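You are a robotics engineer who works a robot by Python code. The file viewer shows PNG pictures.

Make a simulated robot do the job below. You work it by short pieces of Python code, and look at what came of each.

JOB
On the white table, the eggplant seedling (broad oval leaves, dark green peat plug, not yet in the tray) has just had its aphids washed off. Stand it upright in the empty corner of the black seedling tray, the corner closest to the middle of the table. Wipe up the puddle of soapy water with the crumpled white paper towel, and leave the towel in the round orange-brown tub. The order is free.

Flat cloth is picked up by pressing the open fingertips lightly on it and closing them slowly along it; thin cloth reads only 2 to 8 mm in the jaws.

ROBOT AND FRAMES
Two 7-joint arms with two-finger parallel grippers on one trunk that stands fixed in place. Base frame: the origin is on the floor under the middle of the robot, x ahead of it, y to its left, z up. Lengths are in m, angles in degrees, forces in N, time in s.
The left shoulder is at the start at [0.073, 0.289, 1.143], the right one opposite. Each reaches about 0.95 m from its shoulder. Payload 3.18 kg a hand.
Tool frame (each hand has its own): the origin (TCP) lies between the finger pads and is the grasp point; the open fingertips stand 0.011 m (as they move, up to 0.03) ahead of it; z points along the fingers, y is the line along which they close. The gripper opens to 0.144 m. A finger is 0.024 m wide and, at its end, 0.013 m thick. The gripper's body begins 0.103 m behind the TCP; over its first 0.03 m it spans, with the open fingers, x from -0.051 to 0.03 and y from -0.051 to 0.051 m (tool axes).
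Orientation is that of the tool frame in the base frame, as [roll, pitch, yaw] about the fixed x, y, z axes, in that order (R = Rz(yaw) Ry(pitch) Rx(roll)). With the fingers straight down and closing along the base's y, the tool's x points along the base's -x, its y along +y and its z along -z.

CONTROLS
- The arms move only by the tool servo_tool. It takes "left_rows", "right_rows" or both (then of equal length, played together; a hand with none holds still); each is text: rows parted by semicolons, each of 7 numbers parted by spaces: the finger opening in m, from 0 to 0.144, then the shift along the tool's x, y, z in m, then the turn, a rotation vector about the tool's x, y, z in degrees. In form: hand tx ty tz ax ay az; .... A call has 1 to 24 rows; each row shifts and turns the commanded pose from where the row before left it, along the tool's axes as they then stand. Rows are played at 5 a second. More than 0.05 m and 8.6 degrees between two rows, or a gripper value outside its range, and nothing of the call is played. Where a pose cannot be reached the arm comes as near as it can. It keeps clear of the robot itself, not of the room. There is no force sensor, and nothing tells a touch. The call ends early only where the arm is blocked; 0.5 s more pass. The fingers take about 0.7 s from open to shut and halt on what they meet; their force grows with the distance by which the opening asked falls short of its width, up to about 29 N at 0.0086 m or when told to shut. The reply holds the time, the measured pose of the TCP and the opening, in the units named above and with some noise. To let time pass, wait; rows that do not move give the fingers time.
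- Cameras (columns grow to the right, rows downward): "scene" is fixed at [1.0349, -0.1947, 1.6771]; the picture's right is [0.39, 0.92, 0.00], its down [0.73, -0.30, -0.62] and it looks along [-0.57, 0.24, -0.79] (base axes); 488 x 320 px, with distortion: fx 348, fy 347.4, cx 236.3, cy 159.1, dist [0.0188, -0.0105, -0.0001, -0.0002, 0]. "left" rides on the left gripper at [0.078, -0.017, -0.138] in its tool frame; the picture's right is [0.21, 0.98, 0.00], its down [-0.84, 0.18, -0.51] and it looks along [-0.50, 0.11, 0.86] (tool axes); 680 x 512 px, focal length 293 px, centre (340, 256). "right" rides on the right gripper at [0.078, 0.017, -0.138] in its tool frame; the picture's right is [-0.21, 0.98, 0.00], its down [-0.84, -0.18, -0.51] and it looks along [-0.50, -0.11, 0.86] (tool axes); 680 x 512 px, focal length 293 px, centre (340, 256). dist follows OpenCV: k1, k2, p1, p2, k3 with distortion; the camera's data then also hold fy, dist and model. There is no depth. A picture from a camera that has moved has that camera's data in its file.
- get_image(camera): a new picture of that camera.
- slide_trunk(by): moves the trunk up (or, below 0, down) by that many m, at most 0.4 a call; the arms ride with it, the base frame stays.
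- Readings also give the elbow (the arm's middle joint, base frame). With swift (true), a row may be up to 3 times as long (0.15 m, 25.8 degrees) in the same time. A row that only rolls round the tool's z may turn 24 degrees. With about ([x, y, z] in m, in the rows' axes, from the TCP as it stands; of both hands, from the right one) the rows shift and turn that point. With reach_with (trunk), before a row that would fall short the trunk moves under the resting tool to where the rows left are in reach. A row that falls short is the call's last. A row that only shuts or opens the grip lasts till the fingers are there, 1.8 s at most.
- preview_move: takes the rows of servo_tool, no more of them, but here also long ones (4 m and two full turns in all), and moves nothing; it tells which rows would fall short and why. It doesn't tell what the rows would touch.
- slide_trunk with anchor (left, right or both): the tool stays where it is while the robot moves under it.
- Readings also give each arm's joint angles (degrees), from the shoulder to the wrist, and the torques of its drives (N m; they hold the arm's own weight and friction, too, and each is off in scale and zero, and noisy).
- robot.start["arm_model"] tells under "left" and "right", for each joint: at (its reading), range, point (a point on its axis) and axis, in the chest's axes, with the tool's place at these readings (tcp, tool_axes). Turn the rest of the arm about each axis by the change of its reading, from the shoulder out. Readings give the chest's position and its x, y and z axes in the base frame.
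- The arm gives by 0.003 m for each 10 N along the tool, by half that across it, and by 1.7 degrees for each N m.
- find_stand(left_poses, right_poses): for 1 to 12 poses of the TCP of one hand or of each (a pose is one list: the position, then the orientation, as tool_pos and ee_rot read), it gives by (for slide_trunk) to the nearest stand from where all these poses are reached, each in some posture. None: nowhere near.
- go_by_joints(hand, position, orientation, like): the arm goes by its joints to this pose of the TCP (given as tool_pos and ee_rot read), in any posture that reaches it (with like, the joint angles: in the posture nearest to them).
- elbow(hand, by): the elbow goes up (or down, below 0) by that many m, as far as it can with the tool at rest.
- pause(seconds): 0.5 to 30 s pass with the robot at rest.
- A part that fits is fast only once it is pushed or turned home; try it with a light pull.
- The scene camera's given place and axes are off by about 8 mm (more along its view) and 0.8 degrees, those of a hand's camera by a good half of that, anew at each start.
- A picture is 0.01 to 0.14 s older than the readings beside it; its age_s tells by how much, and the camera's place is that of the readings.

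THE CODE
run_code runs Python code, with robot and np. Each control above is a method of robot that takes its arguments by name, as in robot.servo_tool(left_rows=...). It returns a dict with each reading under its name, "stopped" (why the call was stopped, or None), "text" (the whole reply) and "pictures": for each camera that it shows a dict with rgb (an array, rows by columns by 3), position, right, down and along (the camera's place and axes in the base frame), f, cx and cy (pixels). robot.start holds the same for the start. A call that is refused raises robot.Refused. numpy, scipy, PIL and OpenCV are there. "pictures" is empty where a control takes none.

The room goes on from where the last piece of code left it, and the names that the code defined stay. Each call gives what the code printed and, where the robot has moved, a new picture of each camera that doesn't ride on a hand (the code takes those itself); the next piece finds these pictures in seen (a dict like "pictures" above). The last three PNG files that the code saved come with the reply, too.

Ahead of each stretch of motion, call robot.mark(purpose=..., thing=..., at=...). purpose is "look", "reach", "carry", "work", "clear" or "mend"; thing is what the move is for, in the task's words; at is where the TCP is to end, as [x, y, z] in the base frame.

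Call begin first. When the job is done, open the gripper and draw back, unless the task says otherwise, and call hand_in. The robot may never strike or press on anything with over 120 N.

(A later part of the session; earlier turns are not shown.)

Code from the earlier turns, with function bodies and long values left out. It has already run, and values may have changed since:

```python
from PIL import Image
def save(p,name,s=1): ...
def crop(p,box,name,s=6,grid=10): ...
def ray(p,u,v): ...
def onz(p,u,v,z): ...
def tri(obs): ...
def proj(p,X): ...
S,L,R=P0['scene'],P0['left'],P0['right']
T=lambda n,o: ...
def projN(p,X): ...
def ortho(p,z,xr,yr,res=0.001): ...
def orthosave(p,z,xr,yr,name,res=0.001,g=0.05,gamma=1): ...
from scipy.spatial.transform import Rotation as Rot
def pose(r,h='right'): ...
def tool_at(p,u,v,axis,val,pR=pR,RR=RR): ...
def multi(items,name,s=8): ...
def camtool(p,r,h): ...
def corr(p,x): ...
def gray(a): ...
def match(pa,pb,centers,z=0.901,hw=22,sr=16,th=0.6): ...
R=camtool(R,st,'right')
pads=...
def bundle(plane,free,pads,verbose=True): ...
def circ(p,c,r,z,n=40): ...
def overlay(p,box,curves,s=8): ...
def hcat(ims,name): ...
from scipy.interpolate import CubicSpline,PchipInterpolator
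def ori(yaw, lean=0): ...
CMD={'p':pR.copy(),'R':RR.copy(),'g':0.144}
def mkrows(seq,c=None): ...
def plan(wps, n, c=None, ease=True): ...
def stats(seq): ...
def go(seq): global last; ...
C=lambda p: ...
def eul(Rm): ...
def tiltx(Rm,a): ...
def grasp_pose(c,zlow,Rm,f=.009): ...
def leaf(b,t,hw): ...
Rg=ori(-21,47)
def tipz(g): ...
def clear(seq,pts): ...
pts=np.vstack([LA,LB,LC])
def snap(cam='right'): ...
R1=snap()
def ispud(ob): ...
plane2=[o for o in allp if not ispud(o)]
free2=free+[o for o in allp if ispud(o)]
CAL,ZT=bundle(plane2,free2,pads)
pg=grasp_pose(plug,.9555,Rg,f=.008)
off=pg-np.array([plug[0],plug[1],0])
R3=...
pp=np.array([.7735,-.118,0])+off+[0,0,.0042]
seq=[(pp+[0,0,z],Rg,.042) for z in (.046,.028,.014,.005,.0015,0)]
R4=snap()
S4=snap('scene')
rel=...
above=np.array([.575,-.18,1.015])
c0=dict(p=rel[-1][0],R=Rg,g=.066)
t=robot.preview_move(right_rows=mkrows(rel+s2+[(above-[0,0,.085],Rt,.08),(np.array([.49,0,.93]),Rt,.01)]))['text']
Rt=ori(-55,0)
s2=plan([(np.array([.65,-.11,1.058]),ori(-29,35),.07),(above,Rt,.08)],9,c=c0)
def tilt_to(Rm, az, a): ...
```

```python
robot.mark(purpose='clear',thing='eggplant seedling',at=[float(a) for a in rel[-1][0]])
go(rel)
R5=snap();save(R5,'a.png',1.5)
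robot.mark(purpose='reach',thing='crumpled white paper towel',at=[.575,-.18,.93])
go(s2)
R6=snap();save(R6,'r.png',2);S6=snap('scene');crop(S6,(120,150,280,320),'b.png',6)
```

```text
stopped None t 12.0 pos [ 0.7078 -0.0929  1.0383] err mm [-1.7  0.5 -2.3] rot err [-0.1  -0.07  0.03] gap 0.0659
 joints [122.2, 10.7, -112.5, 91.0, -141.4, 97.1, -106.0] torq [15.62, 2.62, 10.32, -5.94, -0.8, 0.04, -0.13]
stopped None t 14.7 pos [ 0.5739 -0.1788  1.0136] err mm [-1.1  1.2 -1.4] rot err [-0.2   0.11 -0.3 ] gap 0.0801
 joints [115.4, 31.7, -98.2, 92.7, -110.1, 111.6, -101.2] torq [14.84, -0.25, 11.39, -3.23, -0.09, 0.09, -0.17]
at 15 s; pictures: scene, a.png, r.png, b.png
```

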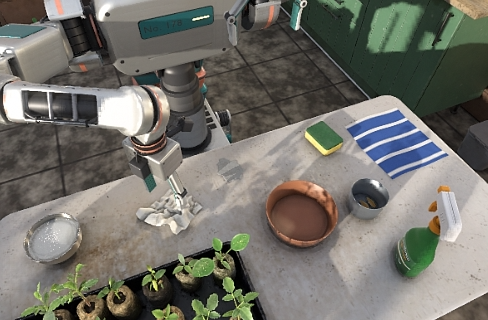

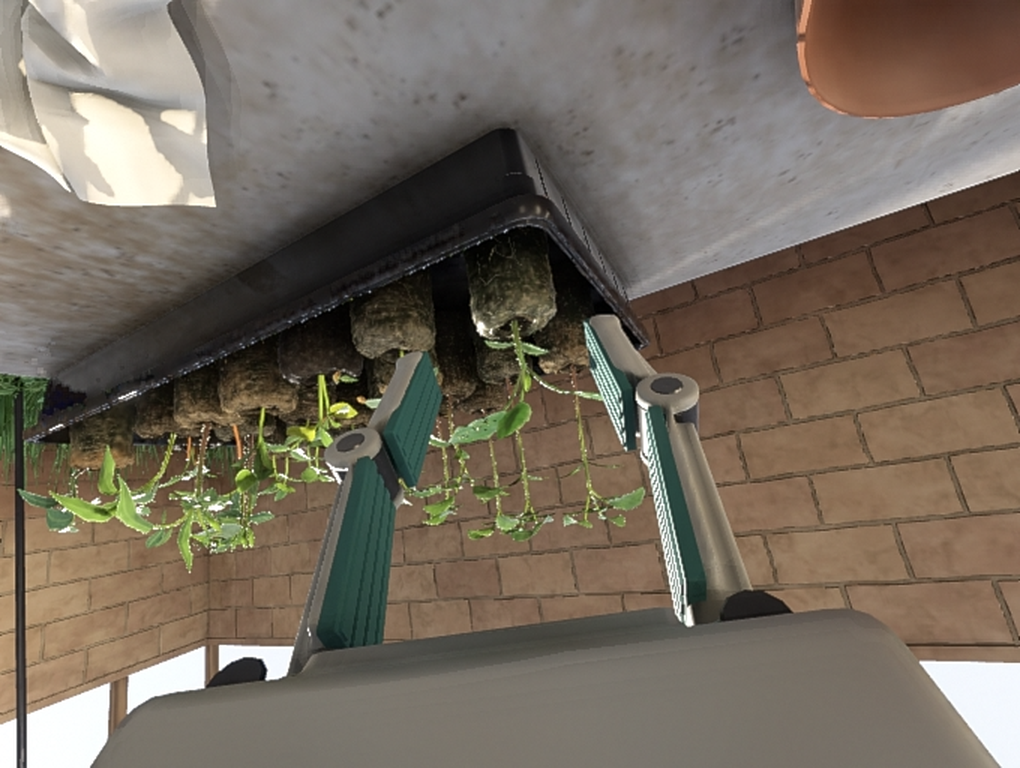

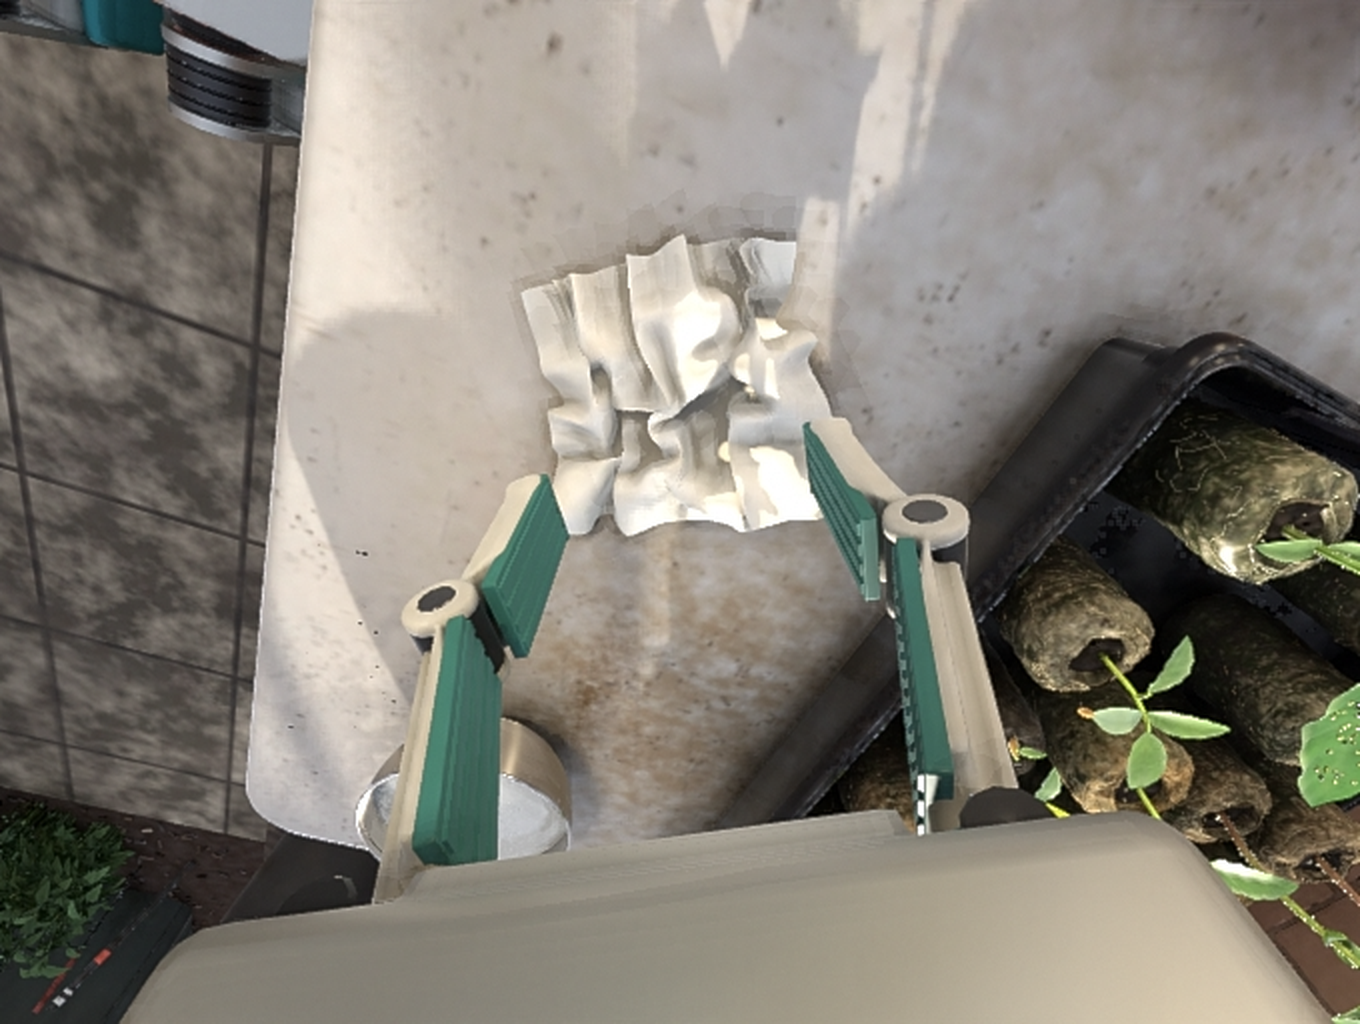

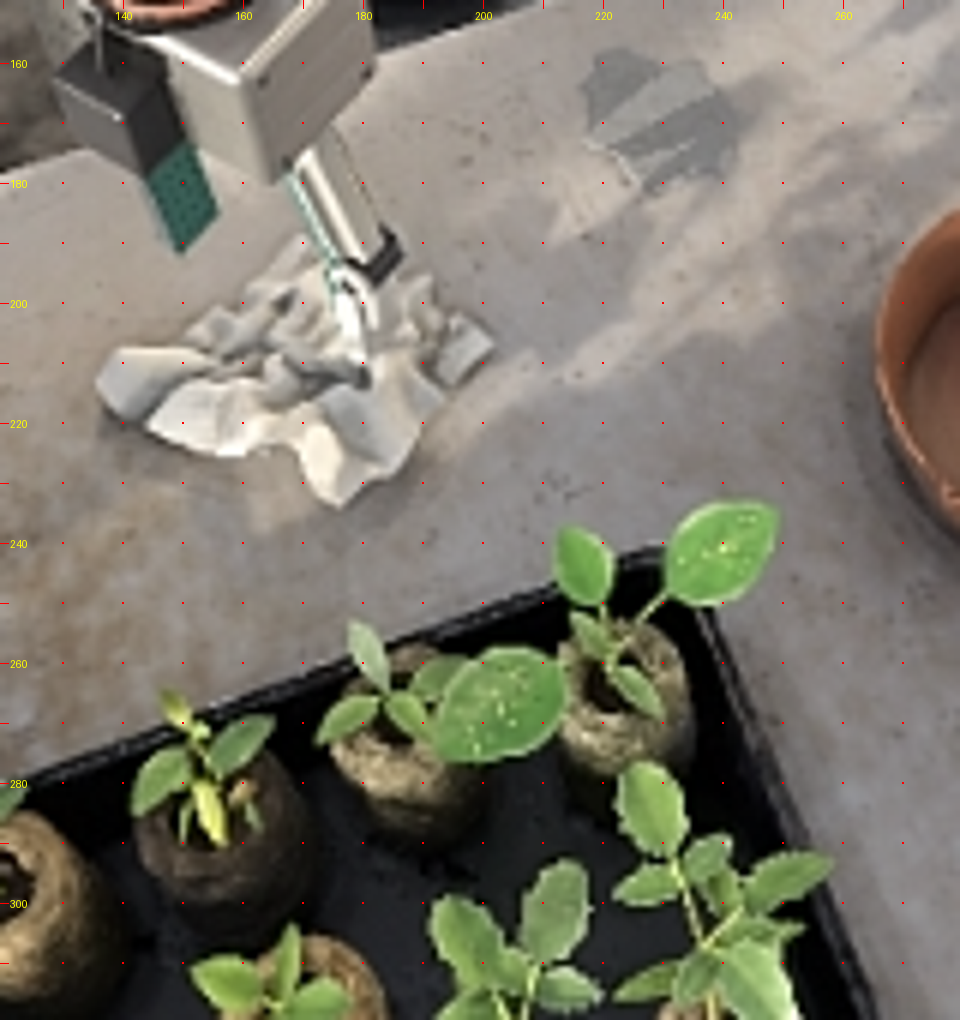

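```python
R6c=C(R6)
cs=[(.48,-.075),(.46,-.05),(.46,-.27),(.5,-.35),(.53,-.05),(.67,-.08),(.65,-.05),(.6,-.06),(.47,-.12),(.63,-.3),(.6,-.33),(.68,-.13),(.45,-.2),(.68,-.03)]
np2=[]
for a in (R,S,R1,R4,R5):
    for m in match(C(a),R6c,cs,z=ZT,th=.75):
        print(a['h'],m[0],m[1],(m[2]*1000).round(1),round(float(m[3]),2));np2.append([(a,*m[4]),(R6,*m[5])])
CAL,ZT=bundle(plane2+np2,free2,pads)
R6c=C(R6)
for p,g,(u1,v1),(u2,v2) in [(R,.1437,(570,262),(210/1.6,540/1.6)),(R6,.0801,(462,255),(217.5,299)),(R1,.0758,(456,256),(222.5,297.5)),(R5,.0659,(666/1.5,384/1.5),(352/1.5,442/1.5)),(R3,.0468,(420,260),(255,289.5))]:
    print(g,tool_at(C(p),u1,v1,0,.015,p['tp'],p['tR']),tool_at(C(p),u2,v2,0,.015,p['tp'],p['tR']))
orthosave(R6c,ZT+.012,(.47,.69),(-.29,-.07),'a.png',res=.0003,g=.02)
orthosave(C(S),ZT+.012,(.47,.69),(-.29,-.07),'b.png',res=.0003,g=.02)
hcat([Image.open('a.png').copy(),Image.open('b.png').copy()],'a.png')
```

```text
right 0.46 -0.27 [ 0.  -0.1] 0.76
right 0.67 -0.08 [-0.7 -0.6] 0.89
right 0.65 -0.05 [-0.3 -0.9] 0.84
right 0.6 -0.06 [-0.8 -1.3] 0.85
right 0.63 -0.3 [-1.2 -0.3] 0.86
right 0.6 -0.33 [-0.7  0.4] 0.9
right 0.68 -0.13 [-1.1 -0.7] 0.77
right 0.45 -0.2 [-0.7 -0.2] 0.76
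right 0.68 -0.03 [-0.7 -1.1] 0.88
scene 0.67 -0.08 [-0.9 -1. ] 0.81
scene 0.65 -0.05 [-0.5 -1.1] 0.81
scene 0.6 -0.06 [-0.8 -1.5] 0.83
scene 0.63 -0.3 [-1.6 -0.7] 0.85
scene 0.6 -0.33 [-0.8 -0.2] 0.89
scene 0.45 -0.2 [-0.4 -0.9] 0.79
scene 0.68 -0.03 [-0.8 -1.2] 0.88
right 0.67 -0.08 [-0.5 -1.3] 0.81
right 0.65 -0.05 [ 0.  -1.3] 0.81
right 0.6 -0.06 [-0.5 -1.9] 0.81
right 0.63 -0.3 [-1.1 -1.3] 0.82
right 0.68 -0.03 [-0.2 -1.4] 0.88
right 0.68 -0.13 [ 0.5 -0.6] 0.77
scene [ 3.4  0.7 -0.9] [ 0.07 -0.23  0.18]
left [-0.8  2.1  4.8] [ 0.3  -0.29  0.33]
right [-2.6 -2.5 -4.5] [0.71 0.52 0.08]
[ 0.9014  0.0114  0.0074 -0.0501  0.0114] [0.0004 0.0004 0.0009 0.0007 0.0003] rms 0.6214823738526493
pads res [-0.2 -0.7 -0.2 -0.9  1.9  0.2  1.   1.6  1.5 -0.8  1.8 -0.9 -1.5  2.3
 -1.6  1.4 -0.7 -1.  -1.2 -2.   1.2  1.   1.3  0.8  1.1 -1.1  1.2 -1.1
 -0.9  0.3 -1.4  1.3]
0.1437 [ 0.015   0.0831 -0.0558] [ 0.015  -0.082  -0.0561]
0.0801 [ 0.015   0.0539 -0.0387] [ 0.015  -0.0501 -0.0391]
0.0758 [ 0.015   0.0508 -0.0412] [ 0.015  -0.0471 -0.041 ]
0.0659 [ 0.015   0.0458 -0.0366] [ 0.015  -0.0453 -0.0371]
0.0468 [ 0.015   0.036  -0.0362] [ 0.015  -0.0345 -0.0361]
at 15 s; pictures: b.png, a.png
```

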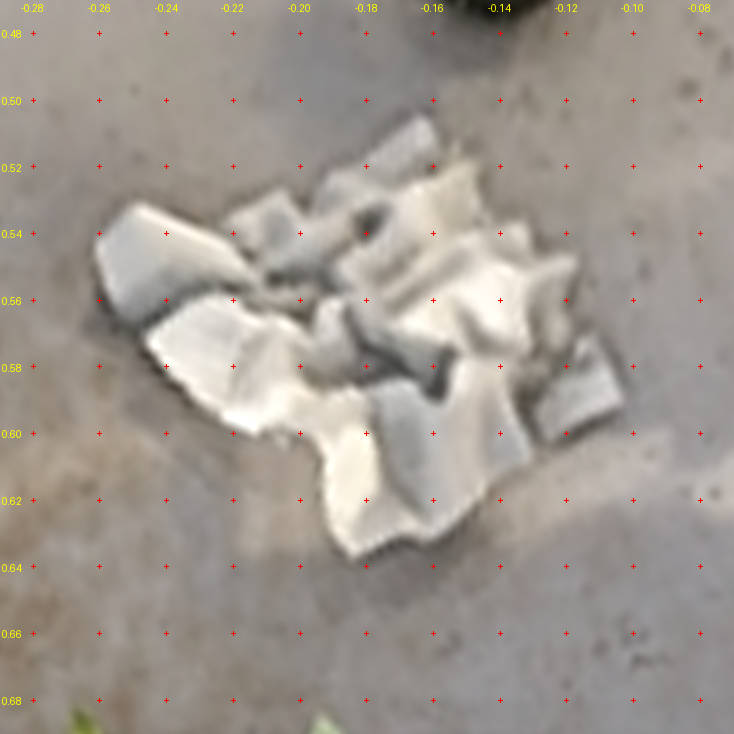

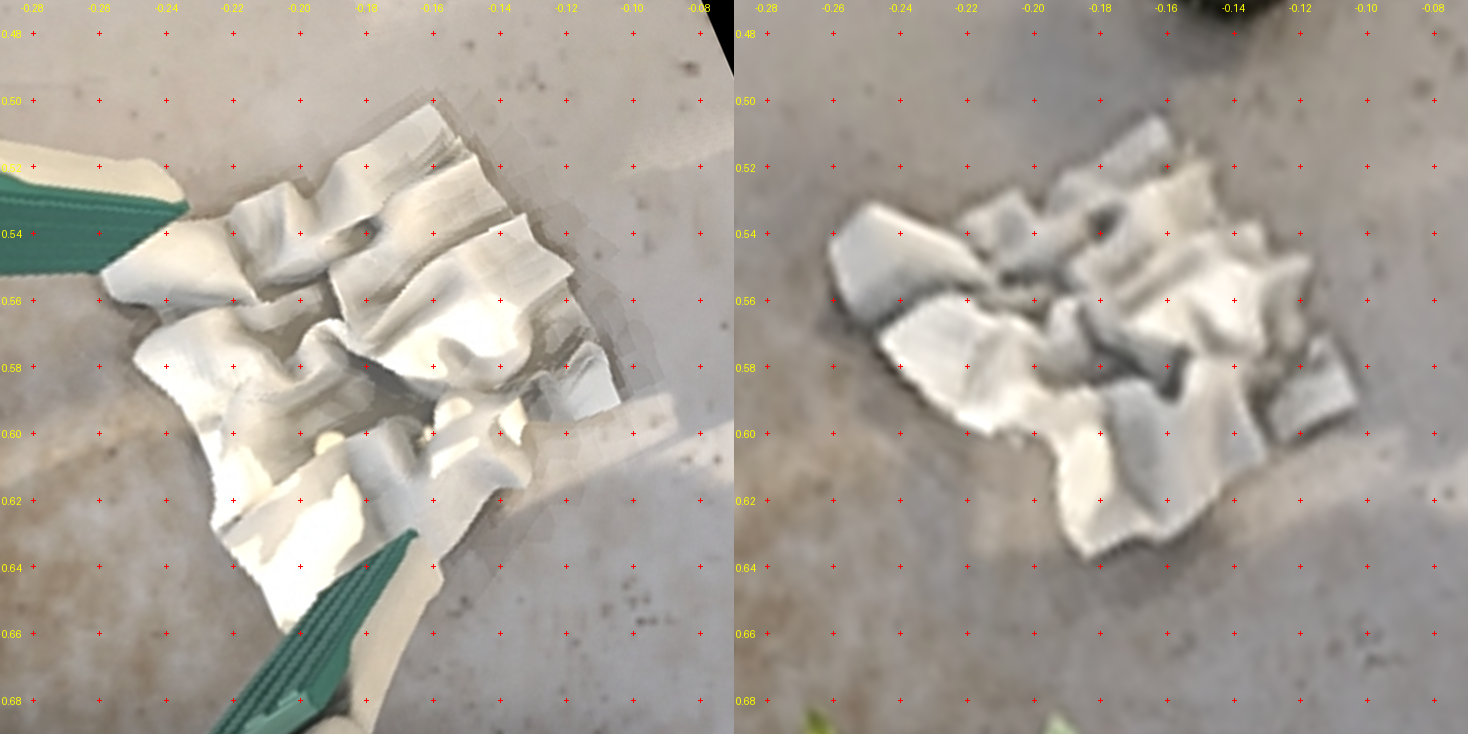

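```python
def tipz(g): return .0303-(.074-np.sqrt(.074**2-((g-.045)/2)**2))
tw=np.array([.573,-.178,0])
def at(xy,h,g): return np.array([xy[0],xy[1],ZT+h+tipz(g)])
seq=[(at(tw,h,g),Rt,g) for h,g in ((.066,.072),(.042,.065),(.02,.064),(.007,.064),(.001,.064),(.0005,.064))]
seq+=[(at(tw,.0005,max(g,.008)),Rt,g) for g in (.056,.047,.038,.029,.02,.011,.004,0,0)]
print(stats(seq))
robot.mark(purpose='reach',thing='crumpled white paper towel',at=[float(a) for a in seq[-1][0]])
go(seq)
R7=snap();save(R7,'r.png',2);S7=snap('scene');crop(S7,(120,140,260,260),'b.png',8)
```

```text
(np.float64(0.0234), np.float64(0.0))
stopped None t 52.1 pos [ 0.574  -0.1767  0.9302] err mm [1.  1.3 0.4] rot err [-0.28  0.05 -0.1 ] gap 0.0035
 joints [107.4, 32.9, -98.6, 96.4, -114.2, 104.8, -95.3] torq [14.78, -0.42, 11.51, -2.26, -0.07, 0.17, -0.12]
at 52 s; pictures: scene, r.png, b.png
```

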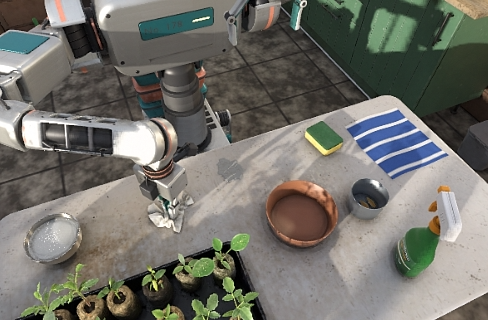

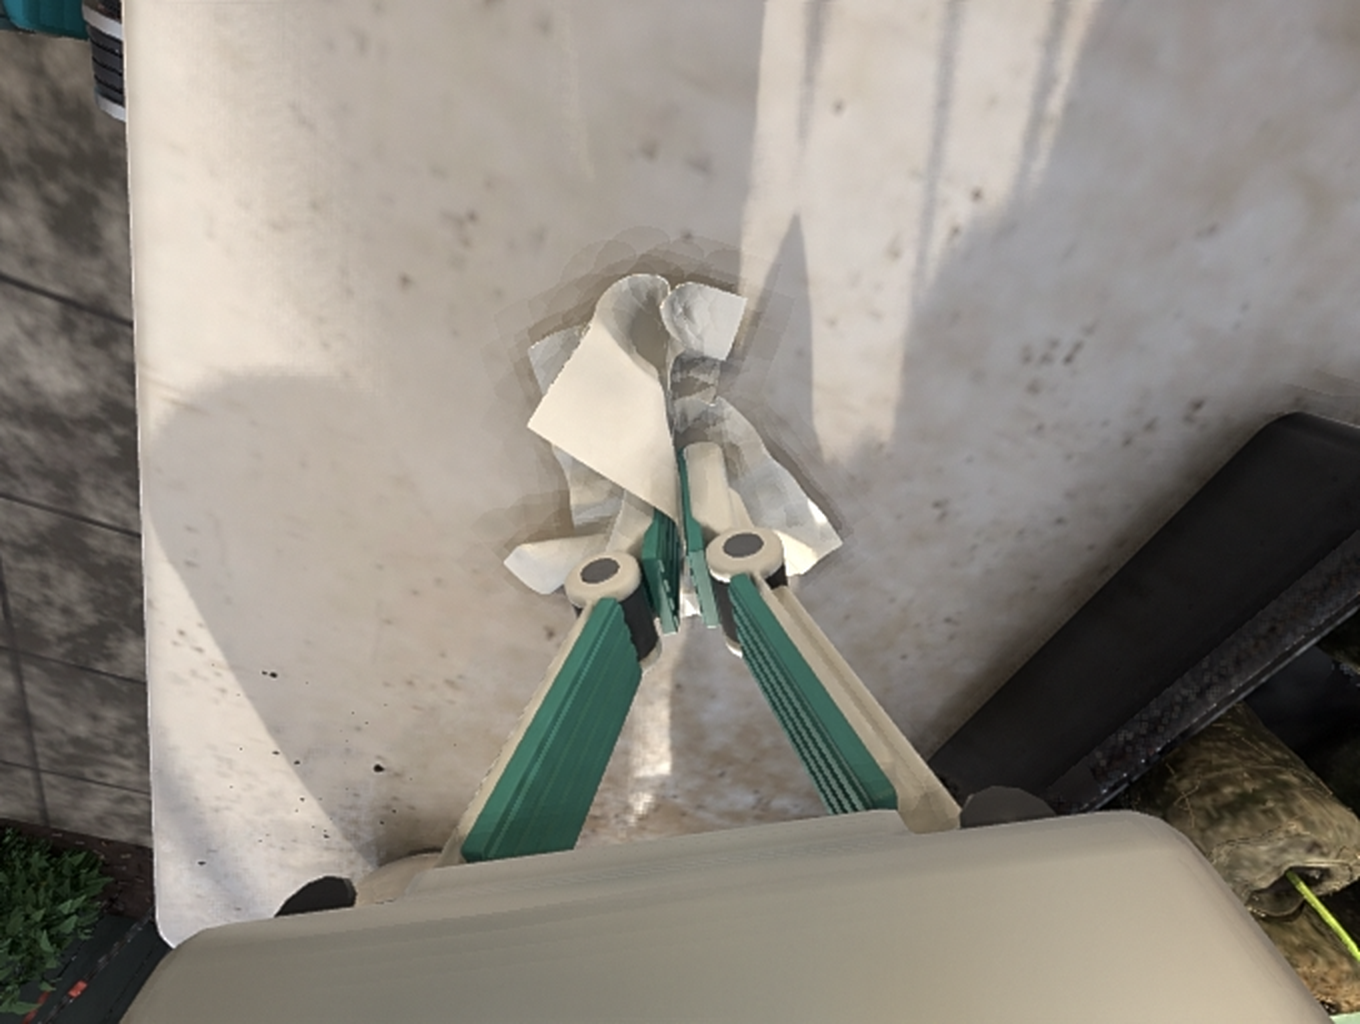

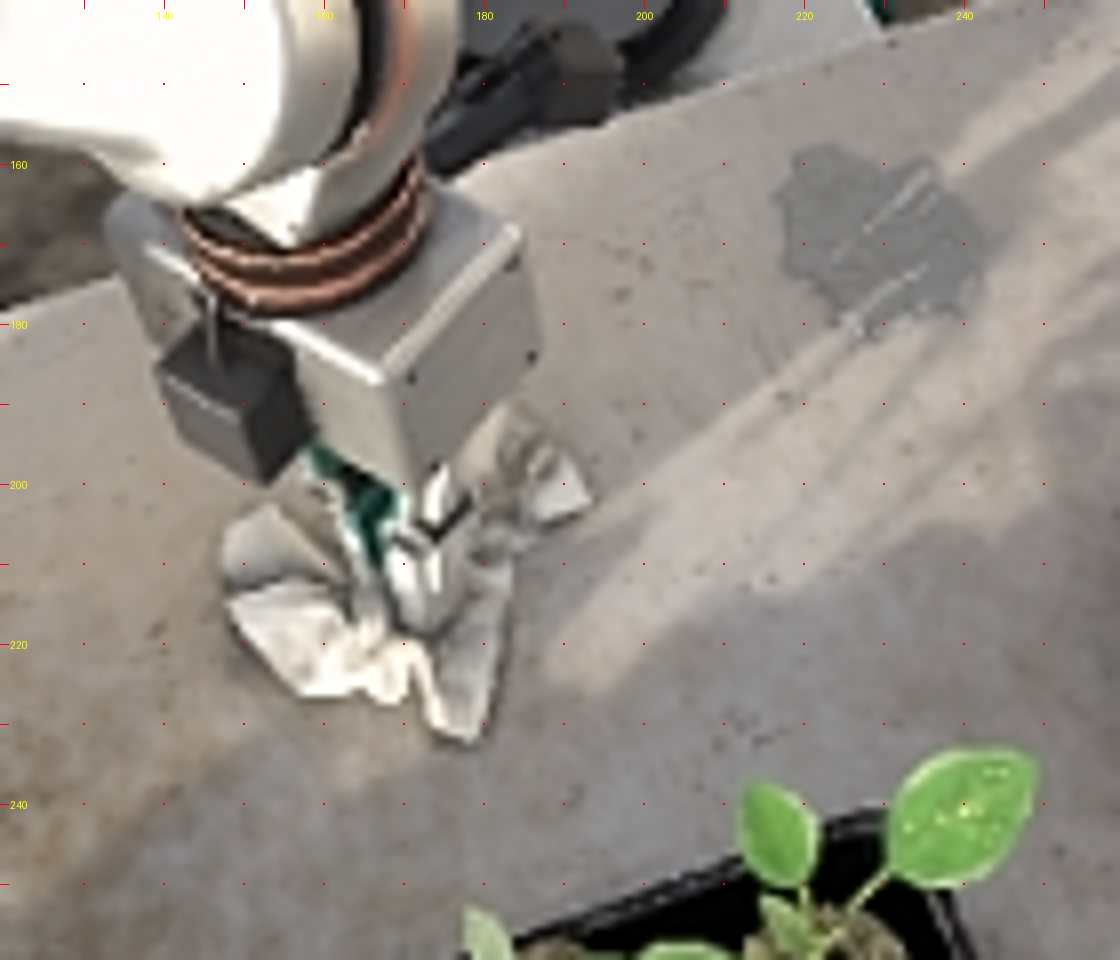

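```python
orthosave(C(S7),ZT+.001,(.42,.60),(-.09,.09),'a.png',res=.0003,g=.02)
z0=CMD['p'][2];print(z0)
seq=plan([([.571,-.172,z0+.025],Rt,0),([.548,-.10,z0+.04],Rt,0),([.522,-.045,z0+.022],Rt,0)],8)
print(stats(seq))
robot.mark(purpose='carry',thing='crumpled white paper towel',at=[.515,-.03,float(z0)])
go(seq)
R8=snap();save(R8,'r.png',2);S8=snap('scene');crop(S8,(150,120,290,240),'b.png',8)
```

```text
0.9298135304552225
(np.float64(0.0291), 0)
stopped None t 54.3 pos [ 0.5218 -0.0445  0.9516] err mm [-0.2  0.5 -0.2] rot err [-0.02 -0.14 -0.2 ] gap 0.0026
 joints [108.1, 17.3, -94.5, 96.4, -113.0, 106.4, -80.2] torq [14.45, 1.67, 12.02, -2.26, -0.08, 0.12, -0.09]
at 54 s; pictures: scene, a.png, r.png, b.png
```

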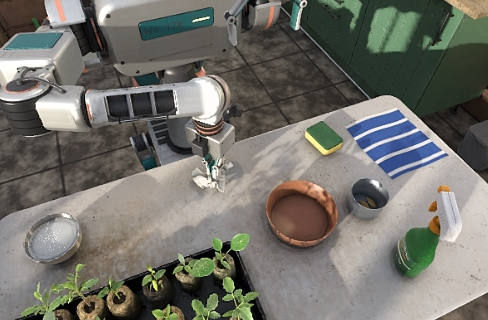

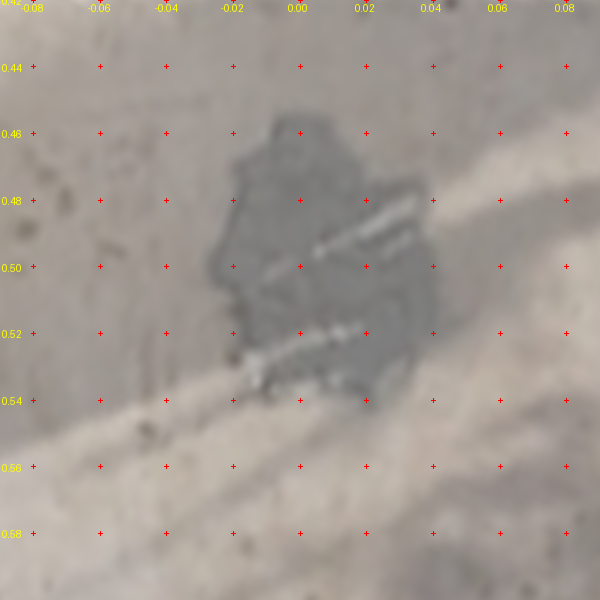

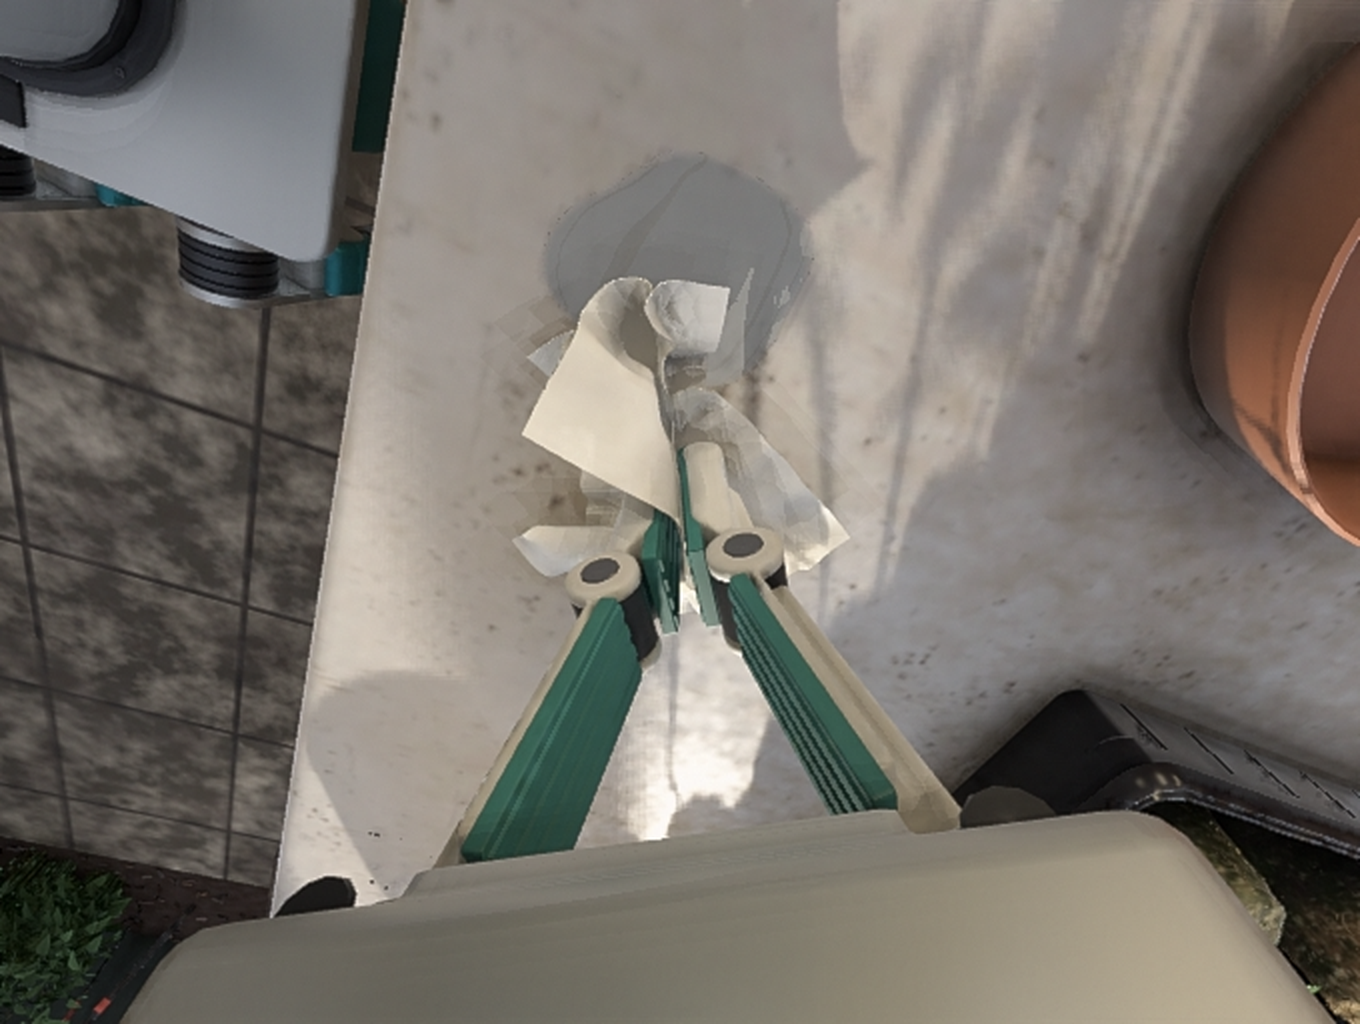

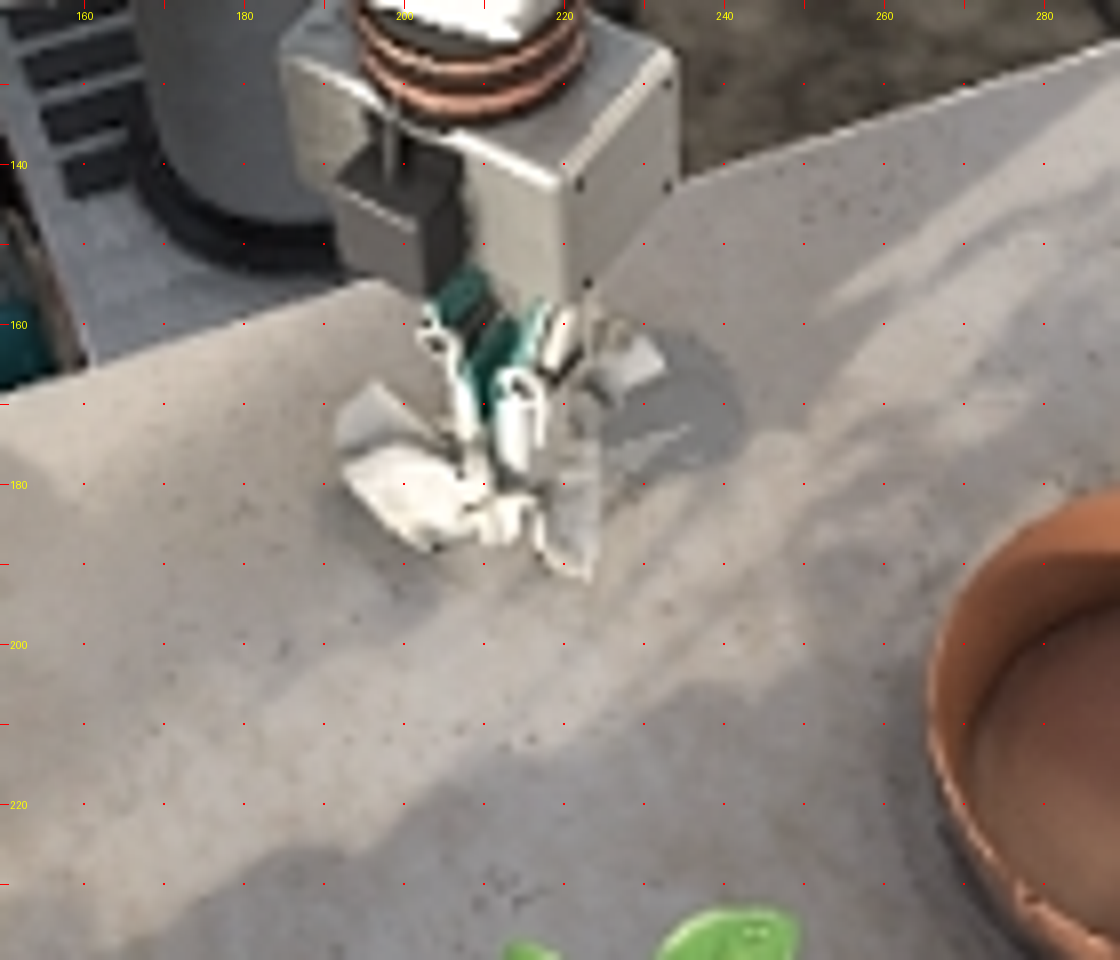

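```python
zw=z0-.001
cx,cy=.497,.007
seq=[(np.array([.519,-.034,z0+.009]),Rt,0),(np.array([.516,-.026,z0+.001]),Rt,0)]
n=22
for i in range(n):
    a=np.radians(-60-i*27);k=1 if i<12 else 1-(i-11)*.065
    seq.append((np.array([cx+.037*k*np.cos(a),cy+.030*k*np.sin(a),zw]),Rt,0))
print(stats(seq))
robot.mark(purpose='work',thing='puddle of soapy water',at=[float(a) for a in seq[-1][0]])
go(seq)
R9=snap();save(R9,'r.png',2);S9=snap('scene');crop(S9,(150,120,290,240),'b.png',8)
```

```text
(np.float64(0.0173), 0)
stopped None t 59.5 pos [0.4966 0.0188 0.9282] err mm [ 0.3  1.3 -0.6] rot err [ 0.02  0.14 -0.2 ] gap 0.0026
 joints [105.2, 8.7, -94.1, 93.8, -114.6, 104.9, -73.4] torq [13.95, 1.79, 10.73, -2.69, -0.36, -0.08, -0.15]
at 60 s; pictures: scene, r.png, b.png
```

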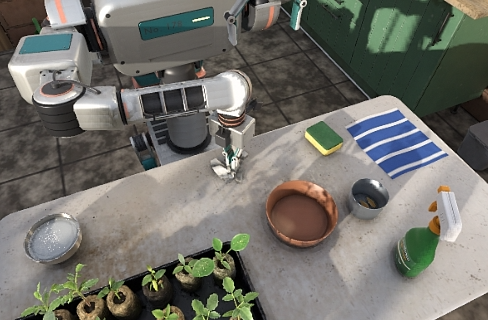

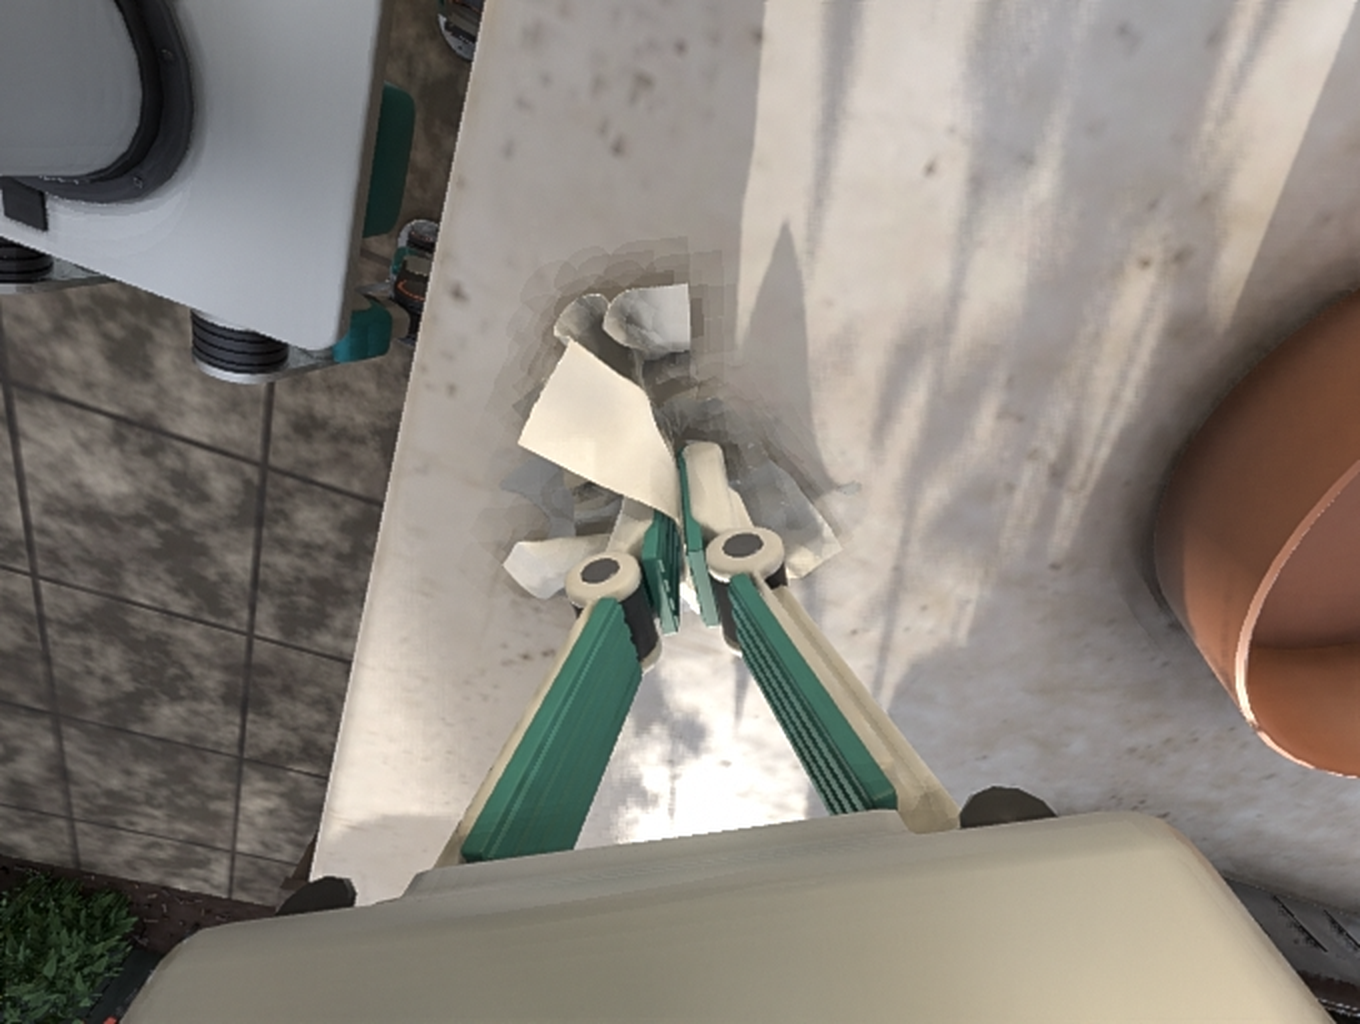

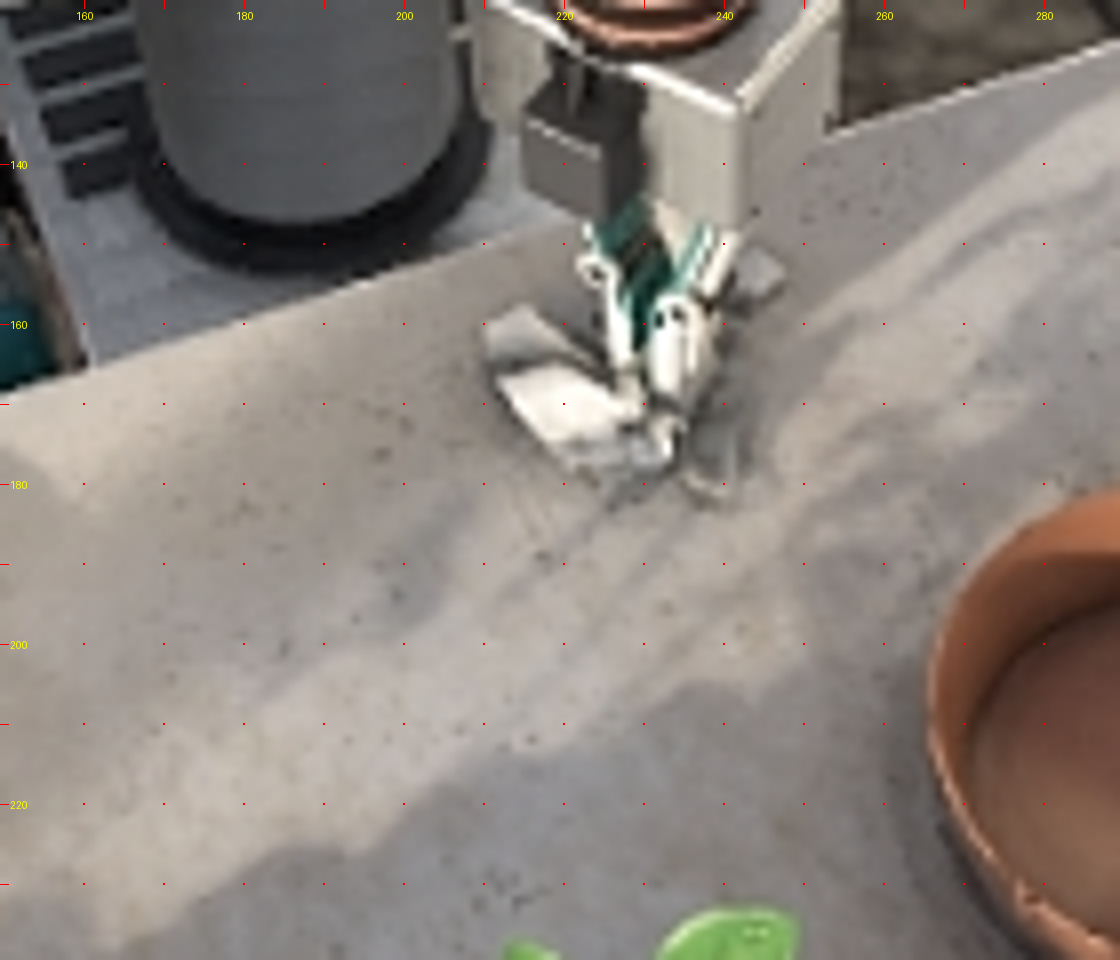

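```python
L9=snap('left')
ims=[]
for p in (R9,S9,L9):
    orthosave(C(p),ZT+.001,(.41,.60),(-.08,.10),'/tmp/o.png',res=.00035,g=.02);ims.append(Image.open('/tmp/o.png').copy())
hcat(ims,'a.png')
crop(R9,(230,120,450,330),'b.png',6,grid=20)
```

```text
at 60 s; pictures: o.png, a.png, b.png
```

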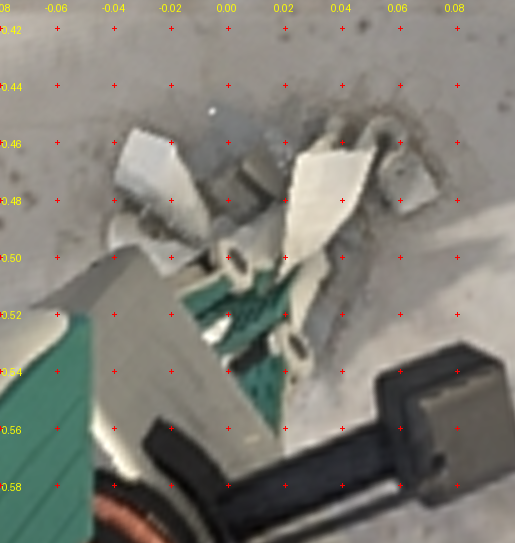

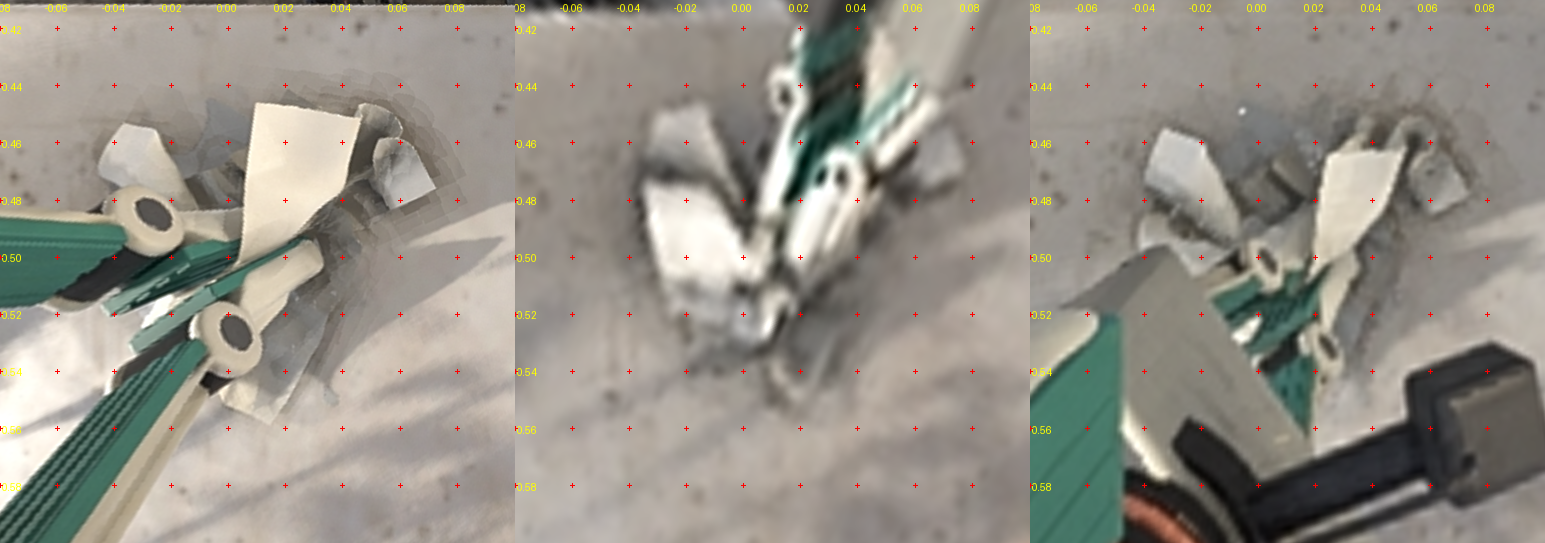

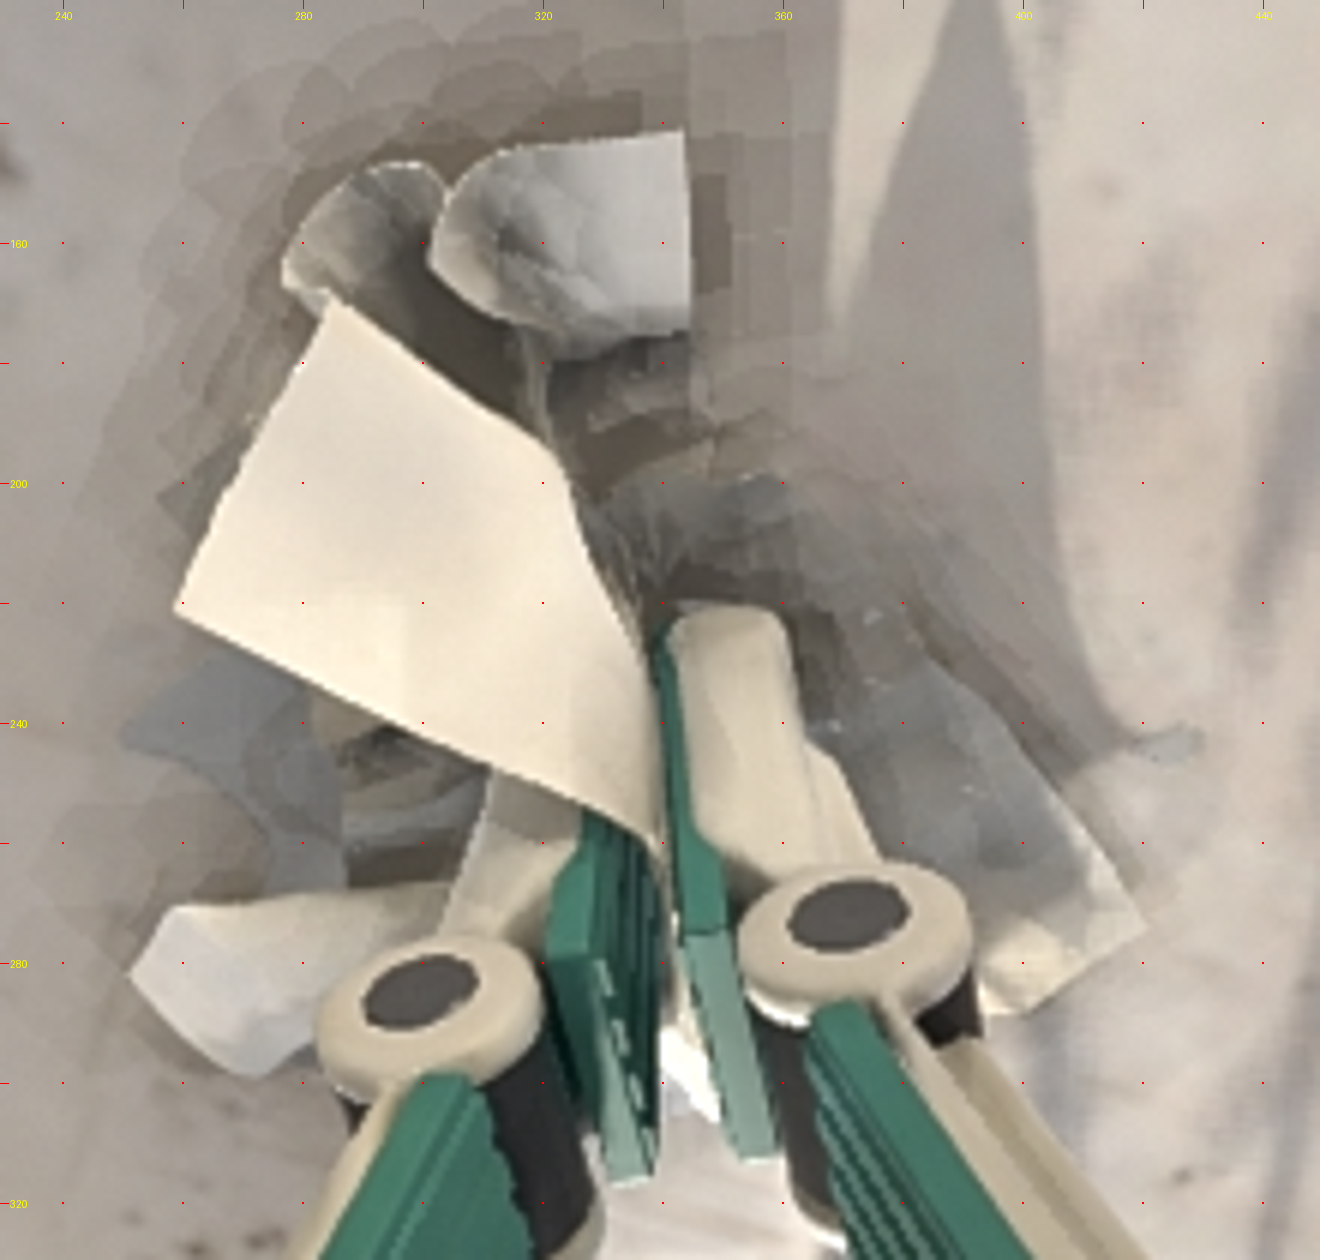

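```python
def poly(P,step):
    P=np.array(P,float);s=np.r_[0,np.cumsum(np.linalg.norm(np.diff(P,axis=0),axis=1))]
    f=PchipInterpolator(s,P);n=int(np.ceil(s[-1]/step));return f(np.linspace(0,s[-1],n+1)[1:])
zw=z0-.003
P=poly([CMD['p'][:2],(.47,.032),(.453,.022),(.452,-.015),(.467,-.028),(.482,-.018),(.482,.032),(.496,.043),(.51,.033),(.51,-.018),(.524,-.028),(.538,-.016),(.542,.02),(.552,.045)],.0105)
seq=[(np.array([x,y,zw]),Rt,0) for x,y in P];print(len(seq))
robot.mark(purpose='work',thing='puddle of soapy water',at=[float(a) for a in seq[-1][0]])
h=len(seq)//2
go(seq[:h]);Ra=snap()
go(seq[h:]);Rb=snap()
R9=Rb;S9=snap('scene');L9=snap('left')
ims=[]
for p in (R9,S9,L9):
    orthosave(C(p),ZT+.001,(.41,.61),(-.08,.10),'/tmp/o.png',res=.00035,g=.02);ims.append(Image.open('/tmp/o.png').copy())
hcat(ims,'a.png');save(Ra,'b.png',1.5);save(Rb,'r.png',2)
```

```text
35
stopped None t 63.4 pos [0.4819 0.0313 0.9279] err mm [-0.1 -0.6  1.1] rot err [-0.16 -0.11 -0.2 ] gap 0.0026
 joints [105.3, 7.0, -93.8, 94.9, -114.7, 104.9, -70.5] torq [12.43, -0.08, 10.71, -1.41, -0.08, -0.23, -0.07]
stopped None t 67.3 pos [0.5512 0.0457 0.9287] err mm [-0.8  0.7  1.9] rot err [-0.25  0.19 -0.1 ] gap 0.0026
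 joints [104.1, 2.0, -95.2, 77.5, -114.5, 105.5, -83.4] torq [14.79, 1.07, 10.38, -2.41, -0.15, -0.13, -0.08]
at 67 s; pictures: scene, a.png, b.png, r.png
```

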